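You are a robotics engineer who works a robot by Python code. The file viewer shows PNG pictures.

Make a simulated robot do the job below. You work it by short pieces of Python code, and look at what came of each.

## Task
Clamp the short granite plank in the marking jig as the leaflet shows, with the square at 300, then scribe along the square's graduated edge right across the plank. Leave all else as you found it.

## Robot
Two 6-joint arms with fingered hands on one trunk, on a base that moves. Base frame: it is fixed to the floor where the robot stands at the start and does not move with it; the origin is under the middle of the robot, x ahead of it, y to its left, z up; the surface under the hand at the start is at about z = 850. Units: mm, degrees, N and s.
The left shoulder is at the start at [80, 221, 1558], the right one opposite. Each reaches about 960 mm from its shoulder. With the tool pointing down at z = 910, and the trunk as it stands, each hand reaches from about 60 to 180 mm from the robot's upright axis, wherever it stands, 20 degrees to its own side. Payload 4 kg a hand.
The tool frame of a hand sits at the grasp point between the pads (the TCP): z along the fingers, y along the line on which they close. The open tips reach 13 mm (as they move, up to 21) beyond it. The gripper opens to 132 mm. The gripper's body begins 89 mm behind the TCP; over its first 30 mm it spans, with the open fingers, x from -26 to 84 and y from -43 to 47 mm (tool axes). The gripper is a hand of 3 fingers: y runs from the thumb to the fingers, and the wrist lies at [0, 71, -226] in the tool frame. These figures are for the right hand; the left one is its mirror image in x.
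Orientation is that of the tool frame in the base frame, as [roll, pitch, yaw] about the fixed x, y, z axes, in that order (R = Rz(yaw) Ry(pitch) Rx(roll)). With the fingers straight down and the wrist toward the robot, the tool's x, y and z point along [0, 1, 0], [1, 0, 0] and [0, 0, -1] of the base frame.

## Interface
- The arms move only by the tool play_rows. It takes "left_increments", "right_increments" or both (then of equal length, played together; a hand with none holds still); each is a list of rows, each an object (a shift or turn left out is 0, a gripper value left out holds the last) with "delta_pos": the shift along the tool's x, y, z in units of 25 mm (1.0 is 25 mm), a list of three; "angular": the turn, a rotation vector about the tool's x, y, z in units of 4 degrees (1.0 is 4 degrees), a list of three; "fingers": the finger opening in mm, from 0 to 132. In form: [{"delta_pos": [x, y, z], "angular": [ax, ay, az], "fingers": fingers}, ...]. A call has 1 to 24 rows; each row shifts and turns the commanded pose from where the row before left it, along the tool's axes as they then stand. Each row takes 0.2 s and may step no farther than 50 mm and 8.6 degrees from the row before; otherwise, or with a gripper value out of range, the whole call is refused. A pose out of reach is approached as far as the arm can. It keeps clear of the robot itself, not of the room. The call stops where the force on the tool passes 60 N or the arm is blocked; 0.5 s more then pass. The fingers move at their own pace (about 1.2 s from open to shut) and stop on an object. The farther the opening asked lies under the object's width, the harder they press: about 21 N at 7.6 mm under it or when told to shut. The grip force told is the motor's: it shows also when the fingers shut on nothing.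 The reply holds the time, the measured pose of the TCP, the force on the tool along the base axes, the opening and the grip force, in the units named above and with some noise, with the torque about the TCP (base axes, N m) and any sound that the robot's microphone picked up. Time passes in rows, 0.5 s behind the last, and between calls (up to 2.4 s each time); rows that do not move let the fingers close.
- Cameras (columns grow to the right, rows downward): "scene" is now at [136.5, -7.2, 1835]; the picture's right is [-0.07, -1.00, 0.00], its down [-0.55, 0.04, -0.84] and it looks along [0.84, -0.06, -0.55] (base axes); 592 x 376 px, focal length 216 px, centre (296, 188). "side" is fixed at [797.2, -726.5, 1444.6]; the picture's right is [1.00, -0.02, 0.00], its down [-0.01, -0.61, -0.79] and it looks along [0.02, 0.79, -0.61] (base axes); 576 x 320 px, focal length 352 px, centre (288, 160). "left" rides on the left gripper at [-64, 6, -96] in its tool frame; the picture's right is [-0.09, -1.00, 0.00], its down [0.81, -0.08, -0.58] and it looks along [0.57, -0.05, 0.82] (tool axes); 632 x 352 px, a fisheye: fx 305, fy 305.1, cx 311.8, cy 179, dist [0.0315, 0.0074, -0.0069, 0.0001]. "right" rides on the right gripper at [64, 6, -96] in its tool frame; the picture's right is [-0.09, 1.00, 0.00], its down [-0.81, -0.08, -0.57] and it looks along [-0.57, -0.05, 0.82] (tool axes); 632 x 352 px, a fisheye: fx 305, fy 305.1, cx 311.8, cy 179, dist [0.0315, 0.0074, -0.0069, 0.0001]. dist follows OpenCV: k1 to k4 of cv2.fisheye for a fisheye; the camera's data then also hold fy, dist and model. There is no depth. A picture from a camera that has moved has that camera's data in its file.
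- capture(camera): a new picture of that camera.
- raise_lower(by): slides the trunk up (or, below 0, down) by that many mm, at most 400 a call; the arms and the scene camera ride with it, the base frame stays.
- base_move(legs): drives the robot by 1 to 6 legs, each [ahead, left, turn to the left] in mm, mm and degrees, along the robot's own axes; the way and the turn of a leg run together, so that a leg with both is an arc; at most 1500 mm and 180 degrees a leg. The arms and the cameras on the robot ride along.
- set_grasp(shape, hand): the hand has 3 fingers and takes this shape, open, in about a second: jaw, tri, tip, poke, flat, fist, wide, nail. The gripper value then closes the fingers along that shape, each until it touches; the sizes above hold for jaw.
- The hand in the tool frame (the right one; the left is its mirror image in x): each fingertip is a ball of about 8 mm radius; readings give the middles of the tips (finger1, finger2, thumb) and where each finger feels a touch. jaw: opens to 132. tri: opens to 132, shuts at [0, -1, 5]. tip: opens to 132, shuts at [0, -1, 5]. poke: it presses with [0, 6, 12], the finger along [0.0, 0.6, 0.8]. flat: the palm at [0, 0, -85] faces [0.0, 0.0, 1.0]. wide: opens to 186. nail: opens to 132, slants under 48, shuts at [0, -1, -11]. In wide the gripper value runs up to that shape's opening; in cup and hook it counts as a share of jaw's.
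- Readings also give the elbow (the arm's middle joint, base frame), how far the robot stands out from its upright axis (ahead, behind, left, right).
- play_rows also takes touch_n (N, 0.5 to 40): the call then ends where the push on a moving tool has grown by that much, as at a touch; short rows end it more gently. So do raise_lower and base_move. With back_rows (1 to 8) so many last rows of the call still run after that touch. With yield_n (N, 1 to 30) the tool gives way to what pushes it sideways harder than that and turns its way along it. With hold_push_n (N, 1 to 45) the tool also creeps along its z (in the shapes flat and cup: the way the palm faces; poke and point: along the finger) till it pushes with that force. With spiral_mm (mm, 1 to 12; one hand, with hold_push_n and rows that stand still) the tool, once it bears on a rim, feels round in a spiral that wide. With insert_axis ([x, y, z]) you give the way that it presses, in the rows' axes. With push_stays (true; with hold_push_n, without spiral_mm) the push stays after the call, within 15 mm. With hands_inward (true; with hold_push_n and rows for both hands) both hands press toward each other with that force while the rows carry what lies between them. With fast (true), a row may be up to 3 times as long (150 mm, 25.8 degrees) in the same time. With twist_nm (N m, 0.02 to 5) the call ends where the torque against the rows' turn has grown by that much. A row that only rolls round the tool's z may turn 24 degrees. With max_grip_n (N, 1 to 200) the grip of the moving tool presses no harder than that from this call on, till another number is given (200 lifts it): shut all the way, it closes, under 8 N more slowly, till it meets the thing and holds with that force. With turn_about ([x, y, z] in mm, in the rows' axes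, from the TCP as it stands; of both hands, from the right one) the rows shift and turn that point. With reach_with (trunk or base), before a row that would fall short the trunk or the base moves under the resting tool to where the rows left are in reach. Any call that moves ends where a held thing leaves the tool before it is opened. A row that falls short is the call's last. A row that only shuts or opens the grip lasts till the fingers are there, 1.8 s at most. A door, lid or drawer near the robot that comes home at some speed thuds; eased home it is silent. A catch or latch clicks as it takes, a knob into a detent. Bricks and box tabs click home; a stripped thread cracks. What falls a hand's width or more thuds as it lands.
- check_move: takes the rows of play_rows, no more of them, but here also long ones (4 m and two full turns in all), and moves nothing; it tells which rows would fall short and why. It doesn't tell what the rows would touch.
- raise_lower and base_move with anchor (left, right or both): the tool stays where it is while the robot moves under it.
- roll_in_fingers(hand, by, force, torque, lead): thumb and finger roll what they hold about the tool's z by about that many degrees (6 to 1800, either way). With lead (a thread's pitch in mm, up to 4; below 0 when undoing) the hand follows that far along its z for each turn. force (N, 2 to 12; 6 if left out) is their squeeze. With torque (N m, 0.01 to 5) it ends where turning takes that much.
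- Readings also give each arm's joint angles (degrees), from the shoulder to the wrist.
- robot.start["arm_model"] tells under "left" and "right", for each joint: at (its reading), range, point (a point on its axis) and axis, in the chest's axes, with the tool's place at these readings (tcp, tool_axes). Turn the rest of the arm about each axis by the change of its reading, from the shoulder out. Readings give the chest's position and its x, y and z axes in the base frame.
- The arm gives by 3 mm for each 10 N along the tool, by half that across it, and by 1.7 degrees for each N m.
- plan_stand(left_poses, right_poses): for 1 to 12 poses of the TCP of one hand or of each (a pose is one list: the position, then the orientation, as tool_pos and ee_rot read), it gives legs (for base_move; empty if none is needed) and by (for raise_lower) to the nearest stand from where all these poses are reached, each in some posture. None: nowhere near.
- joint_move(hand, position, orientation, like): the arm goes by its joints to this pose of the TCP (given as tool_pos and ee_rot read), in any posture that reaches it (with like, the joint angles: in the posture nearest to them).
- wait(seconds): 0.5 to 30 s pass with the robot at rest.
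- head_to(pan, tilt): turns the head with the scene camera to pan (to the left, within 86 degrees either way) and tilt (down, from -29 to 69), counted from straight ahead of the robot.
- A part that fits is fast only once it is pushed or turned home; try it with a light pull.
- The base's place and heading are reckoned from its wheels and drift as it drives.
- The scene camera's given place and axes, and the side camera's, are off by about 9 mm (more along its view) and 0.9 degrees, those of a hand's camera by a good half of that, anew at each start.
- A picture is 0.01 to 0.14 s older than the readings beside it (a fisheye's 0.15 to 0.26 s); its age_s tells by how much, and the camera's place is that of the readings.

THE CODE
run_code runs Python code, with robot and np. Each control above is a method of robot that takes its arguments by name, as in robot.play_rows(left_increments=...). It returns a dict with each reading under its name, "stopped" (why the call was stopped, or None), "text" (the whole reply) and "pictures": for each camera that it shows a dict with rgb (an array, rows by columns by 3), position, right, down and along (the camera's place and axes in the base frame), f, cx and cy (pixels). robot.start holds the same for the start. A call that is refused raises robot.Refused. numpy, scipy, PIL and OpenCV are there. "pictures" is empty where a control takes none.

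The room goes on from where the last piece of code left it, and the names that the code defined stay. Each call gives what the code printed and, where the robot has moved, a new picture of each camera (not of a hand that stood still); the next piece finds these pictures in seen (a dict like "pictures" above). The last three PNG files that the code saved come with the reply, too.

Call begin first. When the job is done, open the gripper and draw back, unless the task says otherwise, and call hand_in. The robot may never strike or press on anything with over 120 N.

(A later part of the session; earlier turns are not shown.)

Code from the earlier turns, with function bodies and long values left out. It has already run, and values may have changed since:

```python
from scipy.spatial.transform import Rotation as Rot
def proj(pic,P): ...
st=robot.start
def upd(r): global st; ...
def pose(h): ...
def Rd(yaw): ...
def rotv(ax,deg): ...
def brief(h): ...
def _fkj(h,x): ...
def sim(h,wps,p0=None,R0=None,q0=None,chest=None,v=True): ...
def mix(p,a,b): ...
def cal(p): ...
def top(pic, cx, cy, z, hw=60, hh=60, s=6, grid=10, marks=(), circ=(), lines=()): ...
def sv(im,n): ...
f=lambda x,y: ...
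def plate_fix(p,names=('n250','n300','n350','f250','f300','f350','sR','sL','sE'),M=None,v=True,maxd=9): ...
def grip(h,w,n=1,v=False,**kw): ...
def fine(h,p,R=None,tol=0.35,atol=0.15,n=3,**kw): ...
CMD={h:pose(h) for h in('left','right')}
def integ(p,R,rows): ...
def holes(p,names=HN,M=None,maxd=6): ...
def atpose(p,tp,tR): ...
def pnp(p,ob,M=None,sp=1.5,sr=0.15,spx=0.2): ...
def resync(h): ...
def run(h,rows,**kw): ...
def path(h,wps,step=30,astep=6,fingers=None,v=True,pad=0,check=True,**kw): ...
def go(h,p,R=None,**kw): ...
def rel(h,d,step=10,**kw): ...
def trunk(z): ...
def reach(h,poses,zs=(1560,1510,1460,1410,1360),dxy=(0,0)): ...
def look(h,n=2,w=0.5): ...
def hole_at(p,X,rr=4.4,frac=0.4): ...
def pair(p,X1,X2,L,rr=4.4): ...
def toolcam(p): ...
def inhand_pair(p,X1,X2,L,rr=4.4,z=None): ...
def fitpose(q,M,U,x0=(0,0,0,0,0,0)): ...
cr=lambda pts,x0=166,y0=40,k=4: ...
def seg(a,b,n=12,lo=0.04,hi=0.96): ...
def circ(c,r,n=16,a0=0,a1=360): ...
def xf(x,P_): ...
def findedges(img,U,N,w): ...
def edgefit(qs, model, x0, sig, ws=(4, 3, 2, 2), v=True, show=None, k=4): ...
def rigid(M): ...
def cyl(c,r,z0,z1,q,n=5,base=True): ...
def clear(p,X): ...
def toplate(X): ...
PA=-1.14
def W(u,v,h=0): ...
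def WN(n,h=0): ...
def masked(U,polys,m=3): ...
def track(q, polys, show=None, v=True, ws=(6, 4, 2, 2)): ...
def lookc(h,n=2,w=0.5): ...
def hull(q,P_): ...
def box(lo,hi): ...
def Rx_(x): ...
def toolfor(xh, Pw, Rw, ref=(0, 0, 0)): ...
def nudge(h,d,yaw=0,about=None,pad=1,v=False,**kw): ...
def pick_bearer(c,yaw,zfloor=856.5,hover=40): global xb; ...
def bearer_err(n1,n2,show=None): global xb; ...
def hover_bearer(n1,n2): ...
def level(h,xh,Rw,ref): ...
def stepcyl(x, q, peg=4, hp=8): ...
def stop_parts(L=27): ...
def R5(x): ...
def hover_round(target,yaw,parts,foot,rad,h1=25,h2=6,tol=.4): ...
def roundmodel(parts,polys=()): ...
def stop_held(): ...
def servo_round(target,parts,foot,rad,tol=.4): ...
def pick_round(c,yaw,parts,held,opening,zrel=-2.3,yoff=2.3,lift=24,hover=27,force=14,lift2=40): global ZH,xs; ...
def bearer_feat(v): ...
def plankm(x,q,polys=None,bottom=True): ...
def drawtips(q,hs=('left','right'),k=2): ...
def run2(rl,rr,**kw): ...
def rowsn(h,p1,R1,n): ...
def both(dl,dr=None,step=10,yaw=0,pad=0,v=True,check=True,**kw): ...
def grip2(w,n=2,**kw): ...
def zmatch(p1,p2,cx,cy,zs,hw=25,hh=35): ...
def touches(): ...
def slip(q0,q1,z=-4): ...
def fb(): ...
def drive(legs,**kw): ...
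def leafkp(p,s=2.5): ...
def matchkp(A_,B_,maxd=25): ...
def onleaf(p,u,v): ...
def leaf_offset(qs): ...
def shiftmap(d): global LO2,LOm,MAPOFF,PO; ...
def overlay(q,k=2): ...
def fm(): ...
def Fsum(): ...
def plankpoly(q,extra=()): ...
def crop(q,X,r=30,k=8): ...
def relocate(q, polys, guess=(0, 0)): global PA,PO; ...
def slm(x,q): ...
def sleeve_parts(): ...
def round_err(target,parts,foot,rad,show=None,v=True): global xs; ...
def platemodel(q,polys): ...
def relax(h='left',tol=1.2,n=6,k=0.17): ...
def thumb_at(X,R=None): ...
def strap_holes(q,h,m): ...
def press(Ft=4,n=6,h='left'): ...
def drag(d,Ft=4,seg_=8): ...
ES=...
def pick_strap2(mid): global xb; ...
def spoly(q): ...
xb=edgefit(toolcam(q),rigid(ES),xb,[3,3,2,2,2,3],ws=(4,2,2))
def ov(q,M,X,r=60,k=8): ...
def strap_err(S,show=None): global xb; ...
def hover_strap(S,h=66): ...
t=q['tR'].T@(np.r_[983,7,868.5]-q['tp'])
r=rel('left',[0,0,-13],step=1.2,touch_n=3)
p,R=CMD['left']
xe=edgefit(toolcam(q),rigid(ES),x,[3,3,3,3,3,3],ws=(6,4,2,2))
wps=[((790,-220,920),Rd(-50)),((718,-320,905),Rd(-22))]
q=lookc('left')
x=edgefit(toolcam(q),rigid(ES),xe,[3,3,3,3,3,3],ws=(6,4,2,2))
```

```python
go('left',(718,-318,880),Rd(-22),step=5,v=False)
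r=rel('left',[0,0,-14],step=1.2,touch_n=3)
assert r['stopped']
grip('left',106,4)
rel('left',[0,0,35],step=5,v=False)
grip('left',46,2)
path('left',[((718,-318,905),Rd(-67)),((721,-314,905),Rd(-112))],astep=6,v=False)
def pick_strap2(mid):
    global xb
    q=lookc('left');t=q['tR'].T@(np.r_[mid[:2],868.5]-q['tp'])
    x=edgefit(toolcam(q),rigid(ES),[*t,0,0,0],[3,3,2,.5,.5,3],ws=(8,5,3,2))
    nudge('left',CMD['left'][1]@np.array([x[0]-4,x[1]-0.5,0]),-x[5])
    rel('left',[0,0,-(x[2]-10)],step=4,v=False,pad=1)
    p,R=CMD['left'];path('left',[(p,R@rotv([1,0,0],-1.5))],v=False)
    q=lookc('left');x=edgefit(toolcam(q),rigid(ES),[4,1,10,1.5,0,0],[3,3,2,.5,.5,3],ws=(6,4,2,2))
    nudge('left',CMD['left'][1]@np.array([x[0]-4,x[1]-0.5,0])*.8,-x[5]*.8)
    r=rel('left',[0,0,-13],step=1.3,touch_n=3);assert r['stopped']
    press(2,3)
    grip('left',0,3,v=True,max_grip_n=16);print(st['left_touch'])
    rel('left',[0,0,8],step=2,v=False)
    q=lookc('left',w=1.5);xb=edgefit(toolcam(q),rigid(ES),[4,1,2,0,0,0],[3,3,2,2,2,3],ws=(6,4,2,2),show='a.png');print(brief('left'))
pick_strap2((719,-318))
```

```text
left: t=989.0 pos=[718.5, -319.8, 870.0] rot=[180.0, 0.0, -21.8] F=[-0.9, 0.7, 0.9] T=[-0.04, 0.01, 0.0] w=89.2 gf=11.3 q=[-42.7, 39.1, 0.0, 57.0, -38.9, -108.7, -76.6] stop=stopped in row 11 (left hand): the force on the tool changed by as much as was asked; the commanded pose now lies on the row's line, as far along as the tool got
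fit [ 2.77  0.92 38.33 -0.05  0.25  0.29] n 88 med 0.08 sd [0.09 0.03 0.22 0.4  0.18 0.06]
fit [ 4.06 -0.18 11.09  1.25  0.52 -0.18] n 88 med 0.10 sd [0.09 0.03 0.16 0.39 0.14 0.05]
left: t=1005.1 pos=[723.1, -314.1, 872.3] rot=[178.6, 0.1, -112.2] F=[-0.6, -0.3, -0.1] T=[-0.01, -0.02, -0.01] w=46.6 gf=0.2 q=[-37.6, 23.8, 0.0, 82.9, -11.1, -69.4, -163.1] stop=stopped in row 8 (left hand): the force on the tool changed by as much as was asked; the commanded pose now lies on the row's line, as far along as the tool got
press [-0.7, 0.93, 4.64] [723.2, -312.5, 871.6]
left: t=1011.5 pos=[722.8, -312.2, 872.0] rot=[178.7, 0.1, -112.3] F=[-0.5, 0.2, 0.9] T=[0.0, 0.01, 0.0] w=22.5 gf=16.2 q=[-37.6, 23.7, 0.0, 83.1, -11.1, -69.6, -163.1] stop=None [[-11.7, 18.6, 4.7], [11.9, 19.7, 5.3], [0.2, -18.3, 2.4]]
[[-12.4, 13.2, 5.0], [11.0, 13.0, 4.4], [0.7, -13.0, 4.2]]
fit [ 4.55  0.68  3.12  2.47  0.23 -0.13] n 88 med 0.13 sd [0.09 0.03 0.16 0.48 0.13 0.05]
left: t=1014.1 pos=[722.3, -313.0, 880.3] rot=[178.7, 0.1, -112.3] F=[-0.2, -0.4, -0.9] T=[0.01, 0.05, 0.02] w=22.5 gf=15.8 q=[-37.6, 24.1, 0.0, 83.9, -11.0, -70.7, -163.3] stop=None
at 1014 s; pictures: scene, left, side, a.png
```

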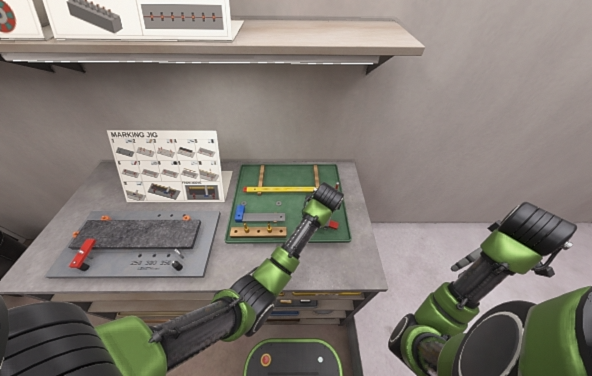

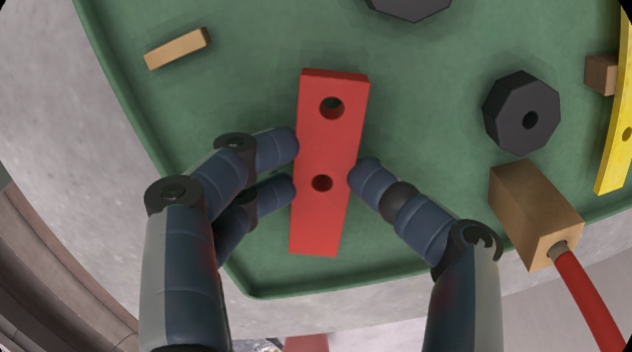

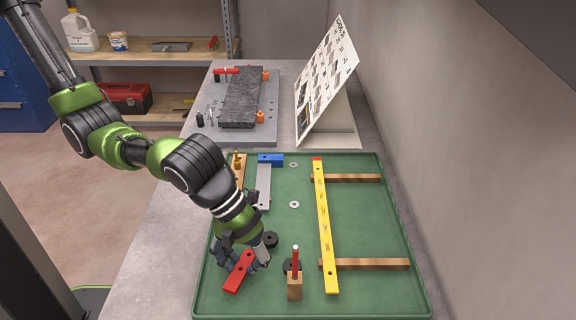

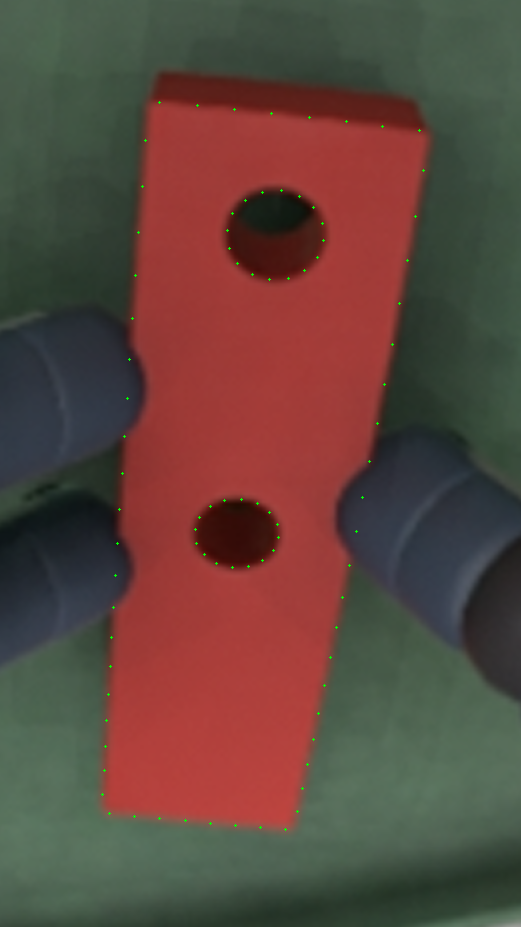

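```python
q=lookc('left',w=2);xb=edgefit(toolcam(q),rigid(ES),xb,[3,3,2,2,2,3],ws=(4,2,2));assert xb[2]<4 and abs(xb[3])<5
rel('left',[0,0,15],step=5,v=False)
trunk(1450)
path('left',[((640,-100,978),Rd(-70)),((600,100,975),Rd(-30)),(W(-12,-103,100),Rd(PA))],step=25,astep=4)
q=lookc('left');xb=edgefit(toolcam(q),rigid(ES),xb,[3,3,2,2,2,3],ws=(4,2,2))
hover_strap('R')
```

```text
fit [ 4.58  0.62  3.18  2.6   0.33 -0.16] n 88 med 0.11 sd [0.09 0.03 0.16 0.47 0.13 0.05]
trunk [168.1, -179.5, 1451.9] None
left: t=1025.8 pos=[579.8, 202.0, 972.2] rot=[180.0, -0.2, -1.2] F=[0.7, -0.6, -0.4] T=[-0.01, 0.02, -0.02] w=22.5 gf=16.4 q=[16.7, -3.2, 0.0, 120.6, -38.6, -100.9, -119.8] stop=None
fit [ 4.49  0.32  2.83  1.38  0.55 -0.41] n 88 med 0.12 sd [0.1  0.03 0.17 0.51 0.14 0.05]
track ['n250', 'n300', 'n350', 'slR'] d [-1.23  0.69 -1.66] [-0.3  -0.05 -0.08]
xb [ 4.58  0.25  3.07  1.86  0.48 -0.23] err [-0.91  1.38 63.57] [-1.11  1.37 63.58]
track ['n250', 'n300', 'n350', 'slR'] d [-1.5   0.71 -1.  ] [-0.3  -0.06 -0.07]
xb [4.62 0.11 3.12 1.31 0.01 0.01] err [ 0.12  0.14 64.31] [-0.08  0.   64.03]
at 1030 s; pictures: scene, right, left, side, a.png
```

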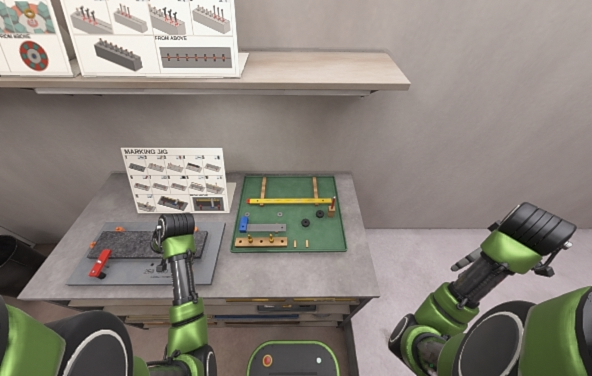

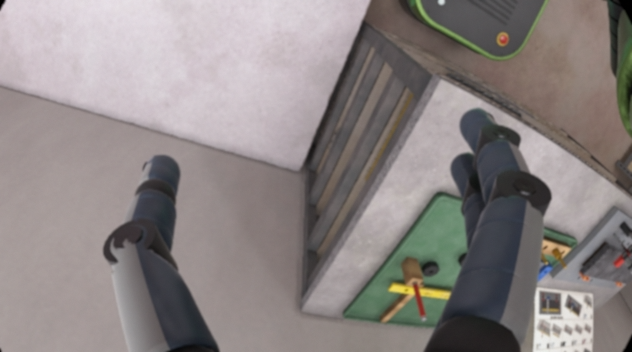

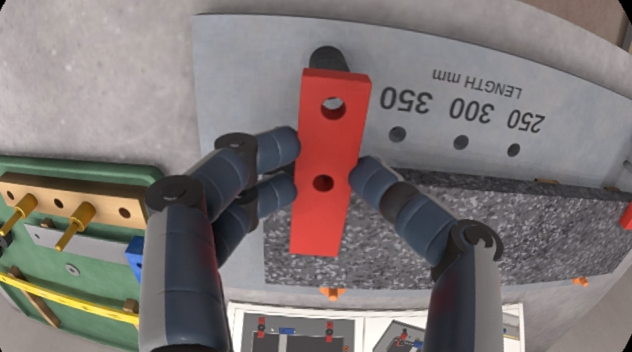

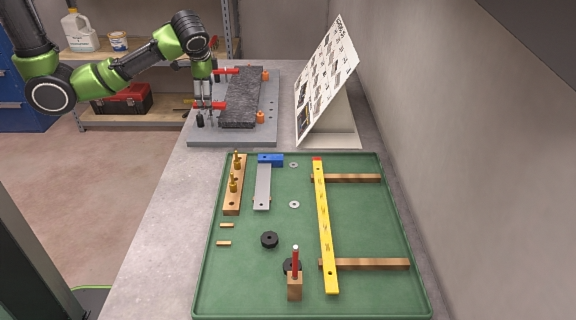

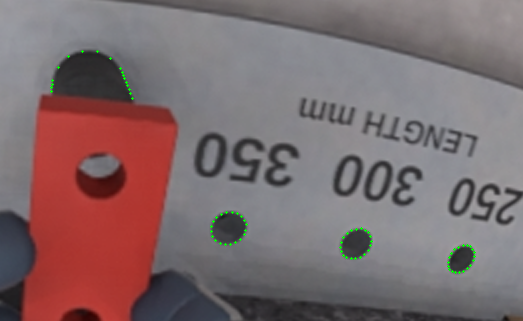

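```python
r=rel('left',[0,0,-9],step=1.0,touch_n=2.5)
relax()
if not r['stopped']: r=rel('left',[0,0,-10],step=1.0,touch_n=3);relax()
if not r['stopped']: r=rel('left',[0,0,-13],step=1.0,touch_n=3)
e,q2=strap_err('R');print(st['left_mean force']);sv(crop(q2,WN('studR',48),90,5),'a.png')
```

```text
left: t=1031.8 pos=[581.5, 201.0, 942.7] rot=[179.2, 0.5, -1.3] F=[0.6, -0.6, -0.4] T=[0.0, 0.04, 0.02] w=22.4 gf=16.0 q=[16.9, -3.9, 0.0, 116.4, -37.6, -97.6, -117.3] stop=None
relax [0.1, 0.16, -0.88] [581.5, 200.9, 942.6]
left: t=1034.7 pos=[583.1, 202.5, 932.5] rot=[179.2, 0.5, -1.3] F=[-0.2, 0.5, -0.6] T=[-0.03, -0.01, 0.01] w=22.4 gf=16.2 q=[17.0, -4.2, 0.0, 115.0, -37.4, -96.2, -116.3] stop=None
relax [0.32, -0.1, -0.92] [583.1, 202.6, 932.3]
left: t=1038.3 pos=[581.5, 201.3, 924.2] rot=[179.2, 0.5, -1.3] F=[0.4, 0.7, -0.4] T=[0.02, -0.05, 0.02] w=22.3 gf=16.5 q=[17.0, -4.8, 0.0, 113.8, -37.3, -94.8, -115.3] stop=stopped in row 13 (left hand): the force on the tool changed by as much as was asked; the commanded pose now lies on the row's line, as far along as the tool got
track ['n250', 'n300', 'n350', 'slR'] d [-1.22  1.06 -2.89] [-0.17 -0.04 -0.04]
xb [ 4.61 -0.28  3.42  0.84  0.98 -0.18] err [ 0.2   0.73 34.24] [-0.    0.72 34.54]
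[0.19, 0.16, -0.53]
at 1039 s; pictures: scene, left, side, a.png
```

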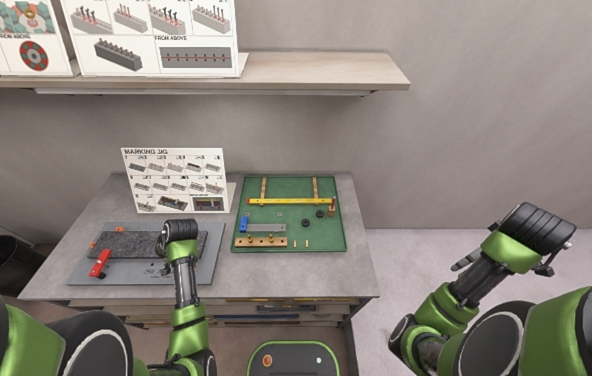

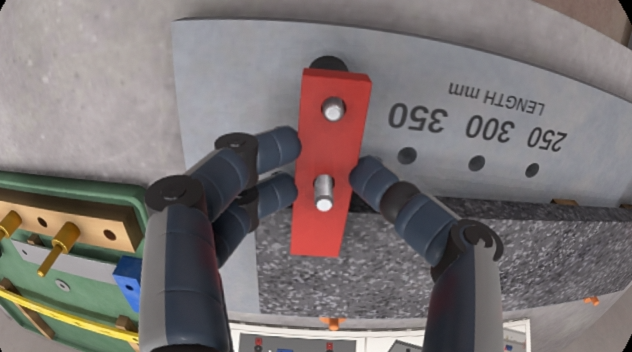

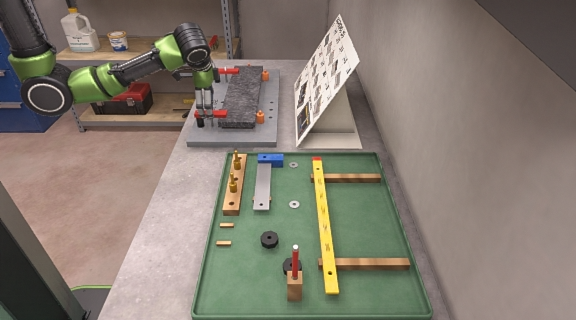

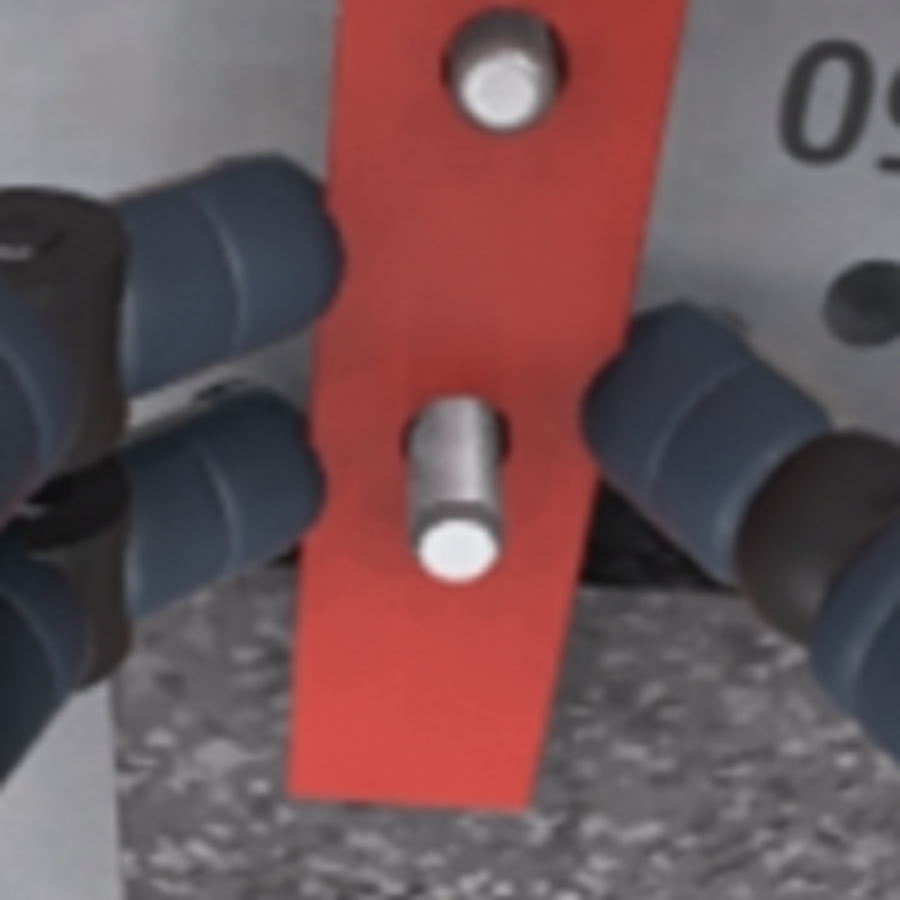

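```python
grip('left',44,3)
rel('left',[0,0,20],step=4,v=False);rel('left',[0,0,35],v=False)
reach('left',[((827,-129,860),Rd(-25)),((827,-129,900),Rd(-25)),((830,23,860),Rd(-10)),((830,23,900),Rd(-10))],zs=(1480,1450,1420))
path('left',[((680,50,985),Rd(-20)),((815,-120,960),Rd(-25))],step=35,astep=6)
r=upd(robot.set_grasp(shape='nail',hand='left'));print(r['text'][:1200])
grip('left',36,4,v=True)
go('left',(827,-129,895),Rd(-25),step=15)
q=lookc('left');sv(drawtips(q,('left',)),'a.png');sv(top(q,827,-129,858.5,hw=40,hh=40,s=10),'b.png')
```

```text
1480  [24 -73 -77] [42 -82 -86] [40 -79 -82] [51 -86 -88]
1450  [39 -80 -84] [50 -87 -90] [49 -84 -86] [58 -90 -91]
1420  [47 -85 -88] [56 -91 -93] [56 -89 -90] [63 -94 -95]
left: t=1046.5 pos=[816.3, -120.6, 960.0] rot=[-179.9, -0.1, -24.9] F=[-0.8, 0.1, 0.8] T=[0.02, 0.0, -0.01] w=43.9 gf=0.2 q=[-21.6, 32.7, 0.0, 68.8, -40.3, -97.2, -98.7] stop=None
time_s: 1047.4
left_tool_pos: [816.5, -120.6, 959.8]
left_ee_rot: [-179.9, -0.1, -24.9]
left_force: [-0.4, 0.7, 0.2]
left_torque: [0.0, 0.01, 0.0]
left_grip_width: 130.6
left_grip_force: 0.0
left_shape: nail
left_fingertips: [[-12.2, 71.0, 6.2], [12.3, 72.3, 6.4], [0.0, -73.5, 4.9]]
left_joint angles: [-21.6, 32.6, 0.0, 68.8, -40.3, -97.2, -98.7]
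left_elbow: [466.9, -48.9, 1156.0]
right_tool_pos: [488.8, -681.2, 1132.9]
right_ee_rot: [-179.7, 0.3, -156.1]
right_force: [-0.3, 0.3, 0.2]
right_torque: [0.02, 0.01, -0.02]
right_grip_width: 127.6
right_grip_force: 0.1
right_shape: jaw
right_fingertips: [[11.8, 71.8, 5.3], [-11.9, 71.9, 5.0], [-0.1, -72.9, 4.0]]
right_joint angles: [43.8, 8.7, 0.0, 140.2, -14.0, -109.8, -168.3]
right_elbow: [310.6, -467.3, 1085.0]
trunk travel left (down, up): [-704.0, 136.0]
robot x, y, heading: [166.4, -181.5, -1.3]
stands out: [691.0, 290.0, 312.0, 578.0]
chest position: [169.3, -178.8, 1450.4]
chest axes: [[0.9998, -0.0217, -0.0024], [0.0217, 0.9998, 0.0011], [0.0024, -0.0012, 1.0]]
head pan, tilt: [0.0, 50.0]
left: t=1050.6 pos=[816.5, -120.5, 959.9] rot=[-179.9, -0.1, -24.9] F=[0.8, 0.7, 0.1] T=[-0.01, -0.02, 0.02] w=35.3 gf=0.0 q=[-21.6, 32.7, 0.0, 68.8, -40.3, -97.2, -98.8] stop=None [[-11.8, 25.8, -11.0], [11.9, 25.7, -10.9], [-0.1, -26.6, -11.4]]
left: t=1052.2 pos=[827.5, -127.5, 893.8] rot=[-179.9, 0.0, -24.9] F=[0.6, 0.1, 0.5] T=[-0.01, -0.01, 0.02] w=35.3 gf=0.1 q=[-21.8, 35.9, 0.0, 52.3, -40.0, -87.3, -90.1] stop=None
at 1053 s; pictures: scene, left, side, a.png, b.png
```

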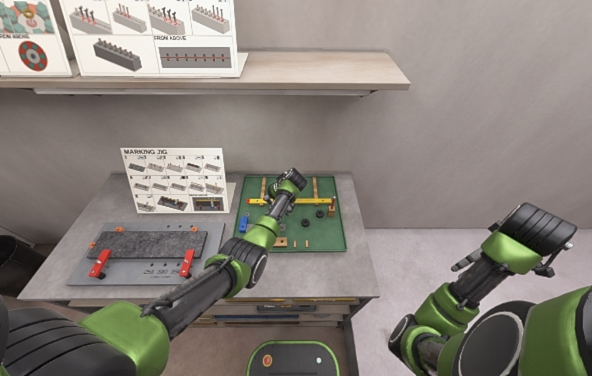

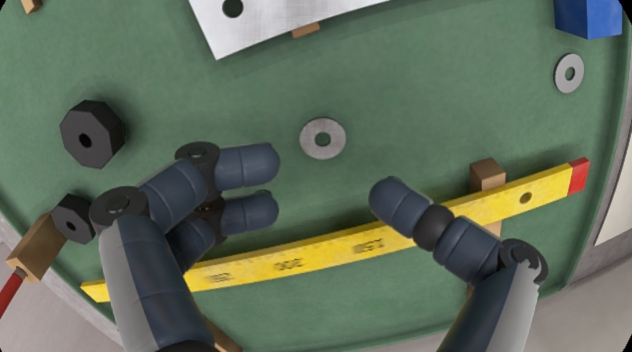

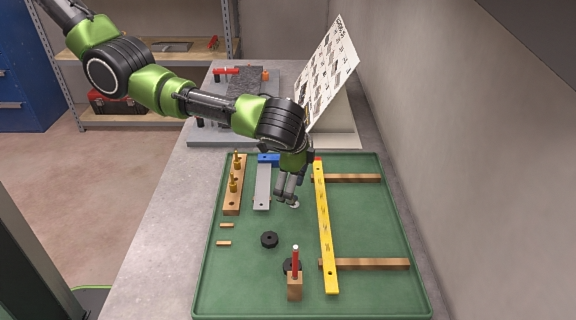

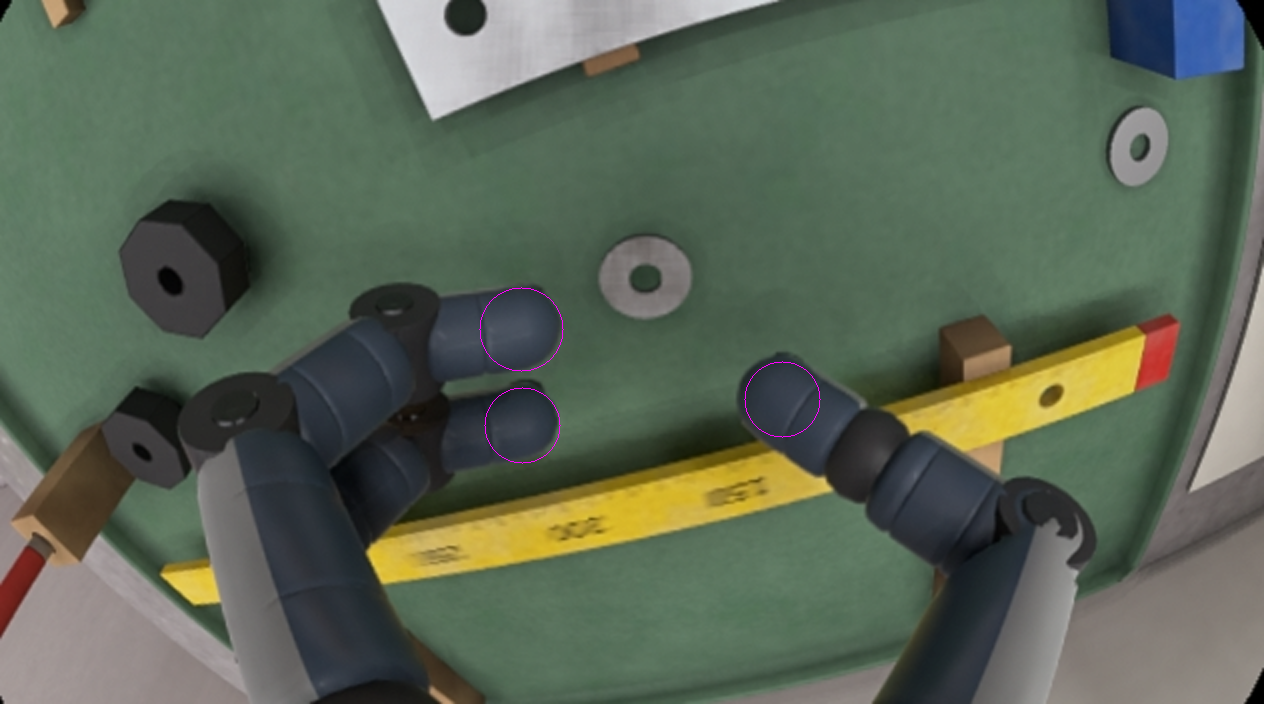

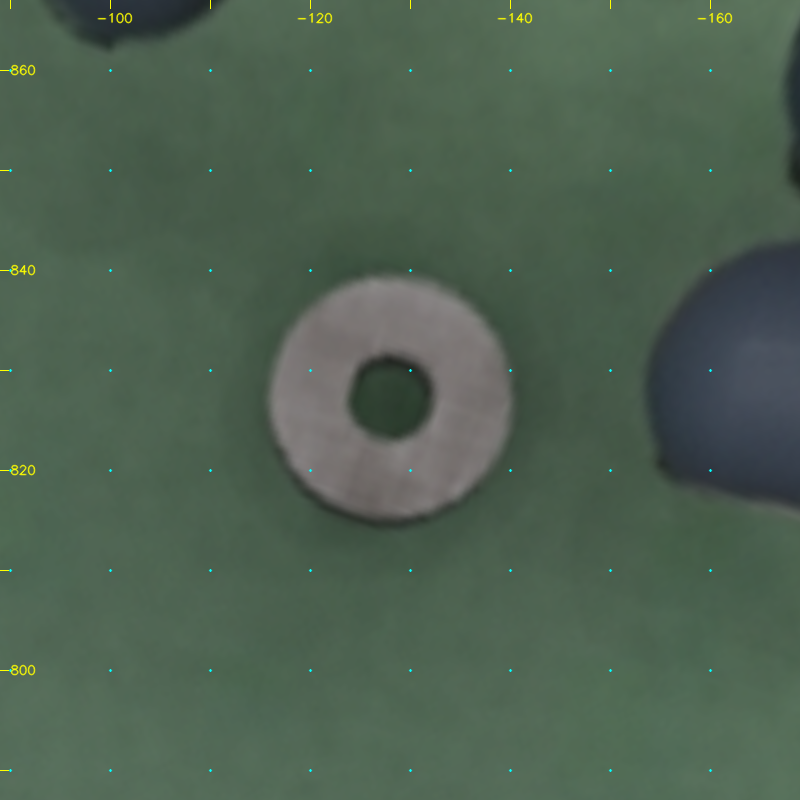

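```python
ims=[]
for w in(24,12,0):
    grip('left',w,4,v=True,max_grip_n=5);q=lookc('left',n=4);ims.append(crop(toolcam(q),[0,0,-6],80,4))
grip('left',36,4)
q=lookc('left',n=4);ims.append(crop(toolcam(q),[0,0,-6],80,4))
sv(np.vstack([np.hstack(ims[:2]),np.hstack(ims[2:])]),'a.png')
```

```text
left: t=1054.1 pos=[827.3, -127.7, 893.9] rot=[-179.9, 0.1, -24.8] F=[0.5, -0.3, -0.2] T=[-0.01, 0.03, 0.01] w=24.9 gf=0.0 q=[-21.9, 36.0, 0.0, 52.3, -40.0, -87.3, -90.2] stop=None [[-12.0, 20.4, -11.1], [12.4, 20.3, -11.2], [-0.1, -21.2, -11.5]]
left: t=1056.0 pos=[827.3, -127.7, 893.9] rot=[-179.9, 0.1, -24.8] F=[-0.2, -0.7, -0.3] T=[0.01, 0.0, -0.01] w=12.2 gf=0.0 q=[-21.9, 36.0, 0.0, 52.3, -40.0, -87.3, -90.2] stop=None [[-12.5, 13.7, -11.4], [12.3, 14.1, -10.8], [0.2, -14.3, -11.8]]
left: t=1057.9 pos=[827.3, -127.7, 893.9] rot=[-179.9, 0.1, -24.8] F=[-0.1, 0.0, -1.3] T=[-0.04, -0.02, 0.01] w=0.0 gf=5.0 q=[-21.9, 36.0, 0.0, 52.3, -40.0, -87.3, -90.2] stop=None [[-12.1, 3.9, -10.8], [12.2, 4.3, -10.7], [-0.4, -5.1, -11.1]]
at 1061 s; pictures: scene, side, a.png
```

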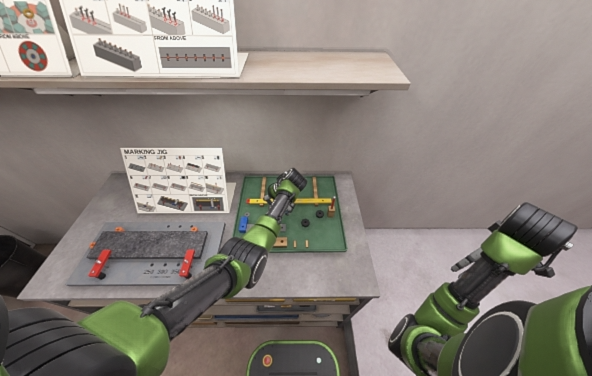

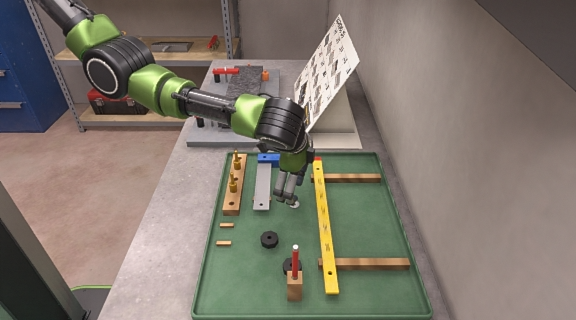

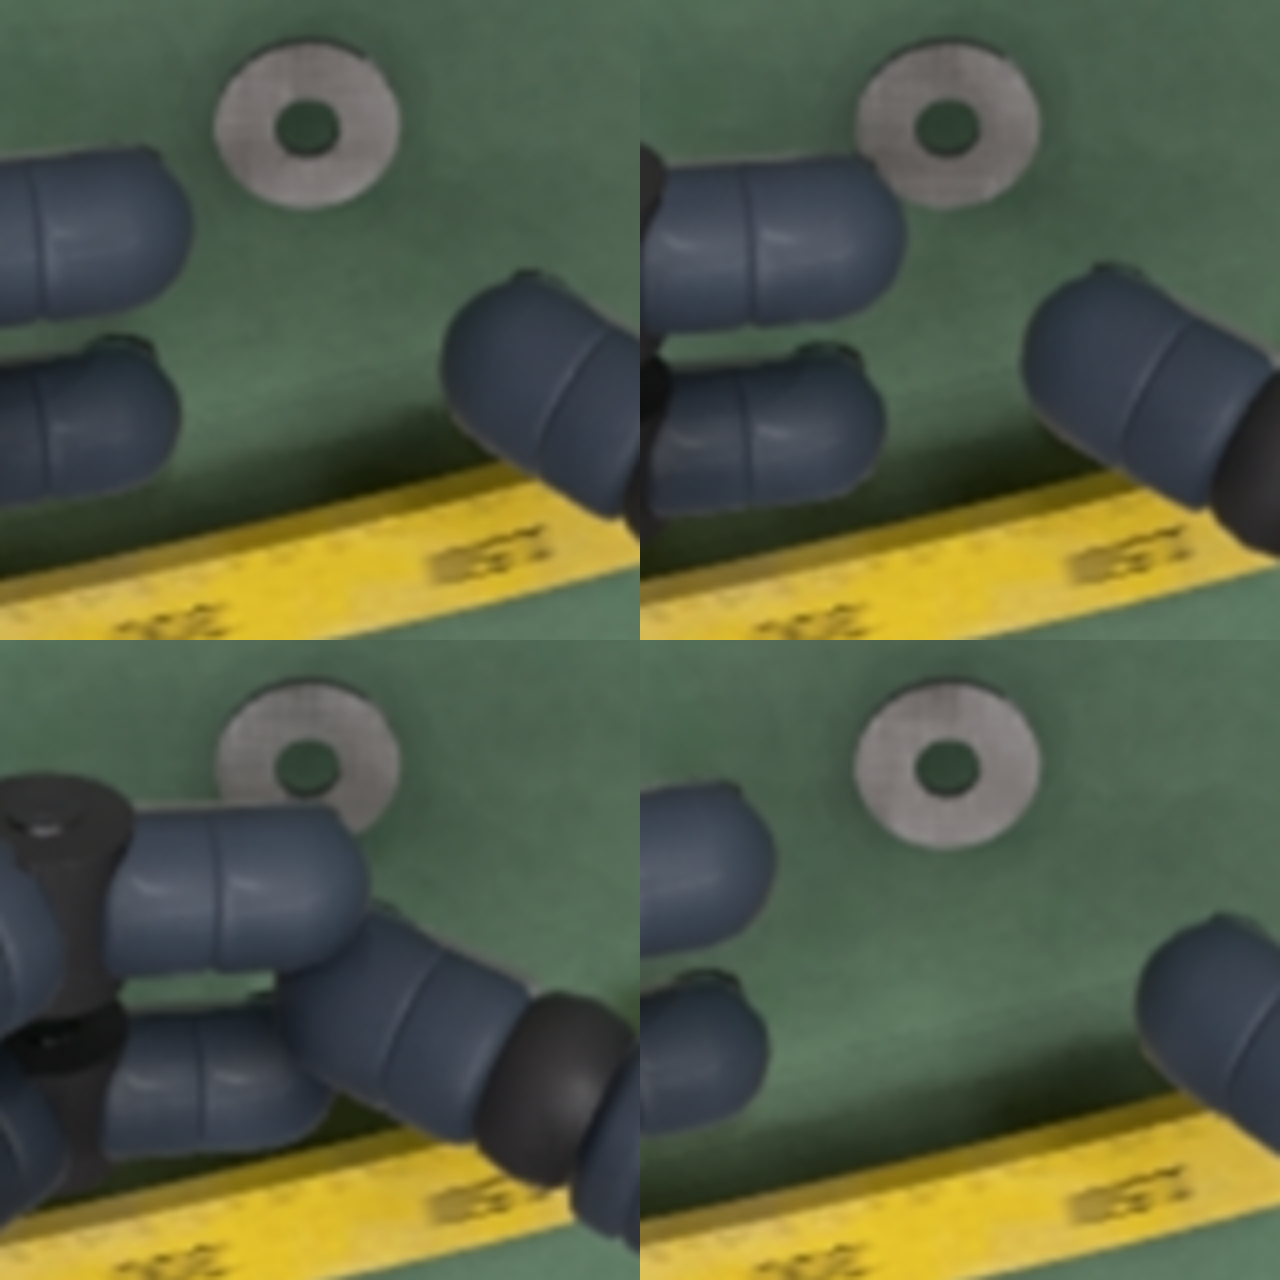

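```python
EW=np.vstack([circ([0,0,0],12,28),circ([0,0,0],4.2,12)])
def wmodel(polys=()):
    memo={}
    def m(x,q):
        M=np.vstack([circ([0,0,0],12,32),circ([0,0,0],4.2,16)]);R=Rot.from_rotvec(np.radians([x[3],x[4],0])).as_matrix();M=np.c_[M[:,:3]@R.T+x[:3],M[:,3:]@R.T]
        if 'ok' not in memo:memo['ok']=~masked(proj(q,M[:,:3]),polys,2) if len(polys) else np.ones(len(M),bool)
        return M[memo['ok']]
    return m
q=lookc('left');t=q['tR'].T@(np.r_[827.3,-128,858.3]-q['tp'])
x=edgefit(toolcam(q),wmodel(),[*t,0,0],[3,3,.5,.1,.1],ws=(6,4,2,2))
nudge('left',CMD['left'][1]@np.array([x[0],x[1]-.2,0]))
grip('left',30,3)
rel('left',[0,0,-(x[2]-6)],step=5,v=False,pad=1)
q=lookc('left');x=edgefit(toolcam(q),wmodel(),[0,0,6,0,0],[3,3,1,.1,.1],ws=(6,4,2,2))
nudge('left',CMD['left'][1]@np.array([x[0],x[1]-.2,0])*.8)
r=rel('left',[0,0,-12],step=1,touch_n=2.5)
q=lookc('left',n=3);x=edgefit(toolcam(q),wmodel(),[0,0,0,0,0],[3,3,2,.1,.1],ws=(6,4,2,2));print(st['left_touch'],st['left_mean force'],st['left_fingertips'])
sv(crop(toolcam(q),[0,0,-3],80,7),'a.png')
```

```text
fit [ 0.12 -0.12 35.82 -0.    0.  ] n 48 med 0.08 sd [0.16 0.05 0.31 0.1  0.1 ]
fit [-1.16 -0.72  4.45  0.    0.02] n 48 med 0.12 sd [0.17 0.04 0.25 0.1  0.1 ]
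left: t=1068.6 pos=[828.6, -126.2, 854.9] rot=[-179.9, 0.1, -24.8] F=[0.0, -0.1, 0.1] T=[0.03, 0.02, 0.01] w=30.0 gf=0.0 q=[-21.7, 38.5, 0.0, 41.2, -40.6, -80.7, -84.7] stop=stopped in row 12 (left hand): the force on the tool changed by as much as was asked; the commanded pose now lies on the row's line, as far along as the tool got
fit [-0.54  1.62 -4.    0.   -0.  ] n 48 med 0.09 sd [0.16 0.04 0.23 0.1  0.1 ]
Traceback (most recent call last):
  File "code128", line 17, in <module>
    q=lookc('left',n=3);x=edgefit(toolcam(q),wmodel(),[0,0,0,0,0],[3,3,2,.1,.1],ws=(6,4,2,2));print(st['left_touch'],st['left_mean force'],st['left_fingertips'])
                                                                                                    ~~^^^^^^^^^^^^^^
KeyError: 'left_touch'
at 1069 s; pictures: scene, left, side
```

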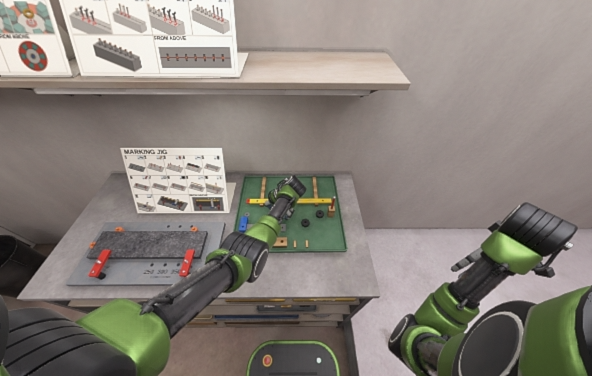

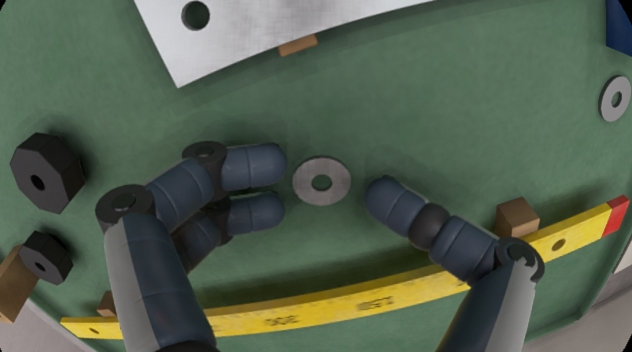

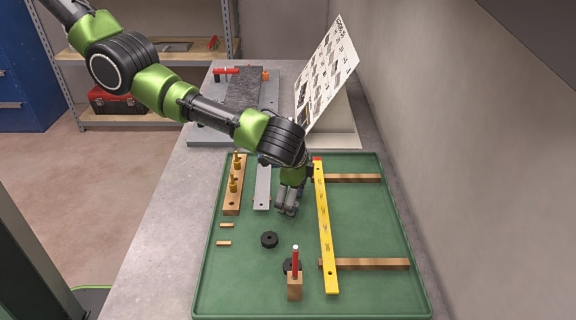

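```python
nudge('left',CMD['left'][1]@np.array([x[0],x[1]-.2,0])*.7)
r=upd(robot.play_rows(left_increments=[{}]*4,hold_push_n=3));print(brief('left'))
r=upd(robot.play_rows(left_increments=[dict(fingers=0.)]+[{}]*4,hold_push_n=3,max_grip_n=5));print(brief('left'),st['left_fingertips'],st.get('left_touch'))
CMD['left']=(pose('left')[0],CMD['left'][1])
q=lookc('left',n=3);a=crop(toolcam(q),[0,0,-3],60,6)
rel('left',[0,0,10],step=4)
q=lookc('left',n=3,w=1);b=crop(toolcam(q),[0,0,-3],60,6);print(brief('left'),st['left_fingertips'],st.get('left_touch'))
sv(np.hstack([a,b]),'a.png')
```

```text
left: t=1070.5 pos=[828.2, -126.9, 853.8] rot=[-179.9, -0.1, -24.9] F=[1.4, 0.9, 3.9] T=[0.07, -0.05, 0.03] w=29.8 gf=0.1 q=[-21.9, 38.2, 0.0, 41.5, -40.8, -80.8, -84.5] stop=None
left: t=1072.7 pos=[826.0, -127.0, 854.8] rot=[-180.0, -0.1, -24.9] F=[1.3, -0.8, 2.4] T=[0.04, 0.0, 0.01] w=10.7 gf=5.1 q=[-21.9, 38.1, 0.0, 41.9, -40.6, -81.0, -84.7] stop=None [[-11.8, 13.4, -9.7], [12.6, 14.6, -10.2], [0.5, -15.3, -11.8]] [[-7.2, 6.7, -3.0], [6.7, 8.6, -2.3], [1.5, -13.5, -2.9]]
left: t=1074.2 pos=[825.7, -127.0, 862.8] rot=[-180.0, 0.0, -24.8] F=[0.2, 0.1, -0.8] T=[0.04, -0.01, 0.02] w=10.7 gf=5.1 q=[-21.8, 37.4, 0.0, 44.5, -40.4, -82.5, -86.0] stop=None
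left: t=1075.2 pos=[825.8, -127.1, 862.9] rot=[-180.0, 0.0, -24.8] F=[0.0, 0.3, 0.0] T=[0.01, -0.03, -0.04] w=10.7 gf=5.0 q=[-21.8, 37.4, 0.0, 44.5, -40.4, -82.5, -86.1] stop=None [[-12.2, 12.6, -11.0], [12.6, 14.6, -10.2], [0.5, -15.3, -11.8]] [[-7.2, 7.8, -2.4], [7.3, 9.1, -2.4], [3.1, -12.8, -1.8]]
at 1075 s; pictures: scene, left, side, a.png
```

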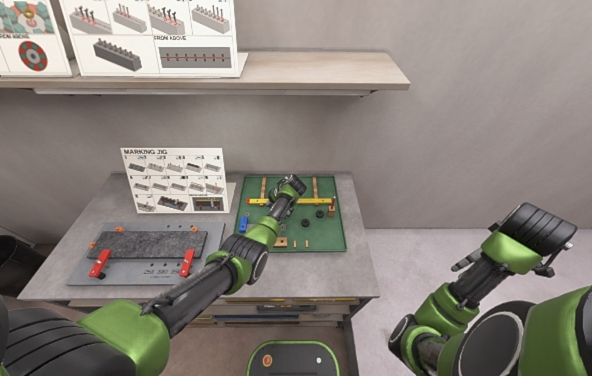

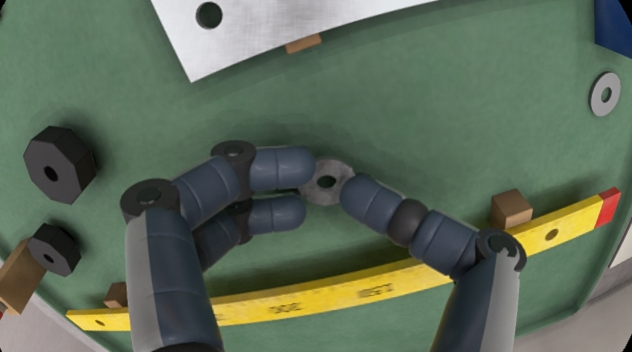

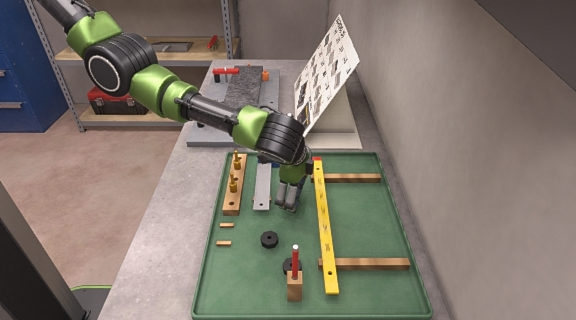

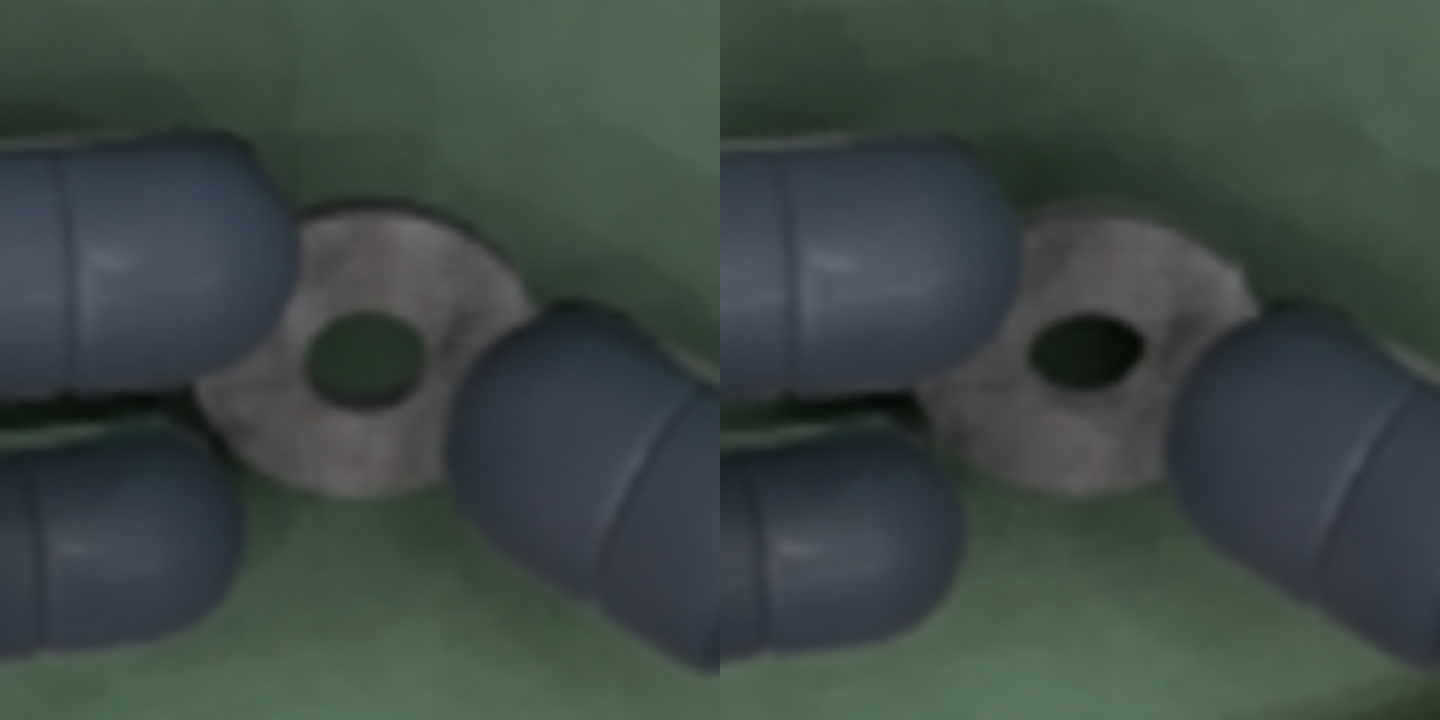

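```python
FN=[np.array([(122,352),(120,195),(140,176),(185,163),(208,138),(255,140),(305,143),(317,160),(314,180),(300,190),(308,205),(306,227),(255,238),(207,267),(217,352)],np.float32),
    np.array([(338,192),(348,173),(375,170),(395,193),(420,197),(480,226),(515,230),(530,255),(522,352),(433,352),(463,275),(395,247),(348,217)],np.float32)]
rel('left',[0,0,40],step=8,v=False)
q=lookc('left',n=3,w=1)
xw=edgefit(toolcam(q),wmodel(FN),[0,-.5,-3.7,0,0],[2,2,.1,3,3],ws=(4,3,2),show='b.png',k=8)
path('left',[((815,-120,970),Rd(-25)),((640,200,975),Rd(-12)),(WN('studL',62.5+25),Rd(PA))],step=25,astep=4)
q=lookc('left',n=3,w=1)
xw=edgefit(toolcam(q),wmodel(FN),xw,[2,2,.1,3,3],ws=(4,3,2))
sv(crop(toolcam(q),[0,0,15],110,4),'a.png')
```

```text
fit [-0.26 -0.43 -3.69 -0.35 -1.92] n 28 med 0.19 sd [0.08 0.08 0.1  0.97 0.37]
left: t=1086.0 pos=[590.4, 517.5, 954.1] rot=[179.5, 0.3, -0.8] F=[1.2, 0.5, -0.3] T=[-0.01, 0.01, 0.03] w=10.4 gf=5.1 q=[51.5, 24.3, 0.0, 81.7, -24.5, -74.6, -141.3] stop=None
fit [ 0.03 -0.21 -3.71 -0.67 -2.18] n 29 med 0.13 sd [0.08 0.05 0.1  0.93 0.35]
at 1087 s; pictures: scene, left, side, b.png, a.png
```

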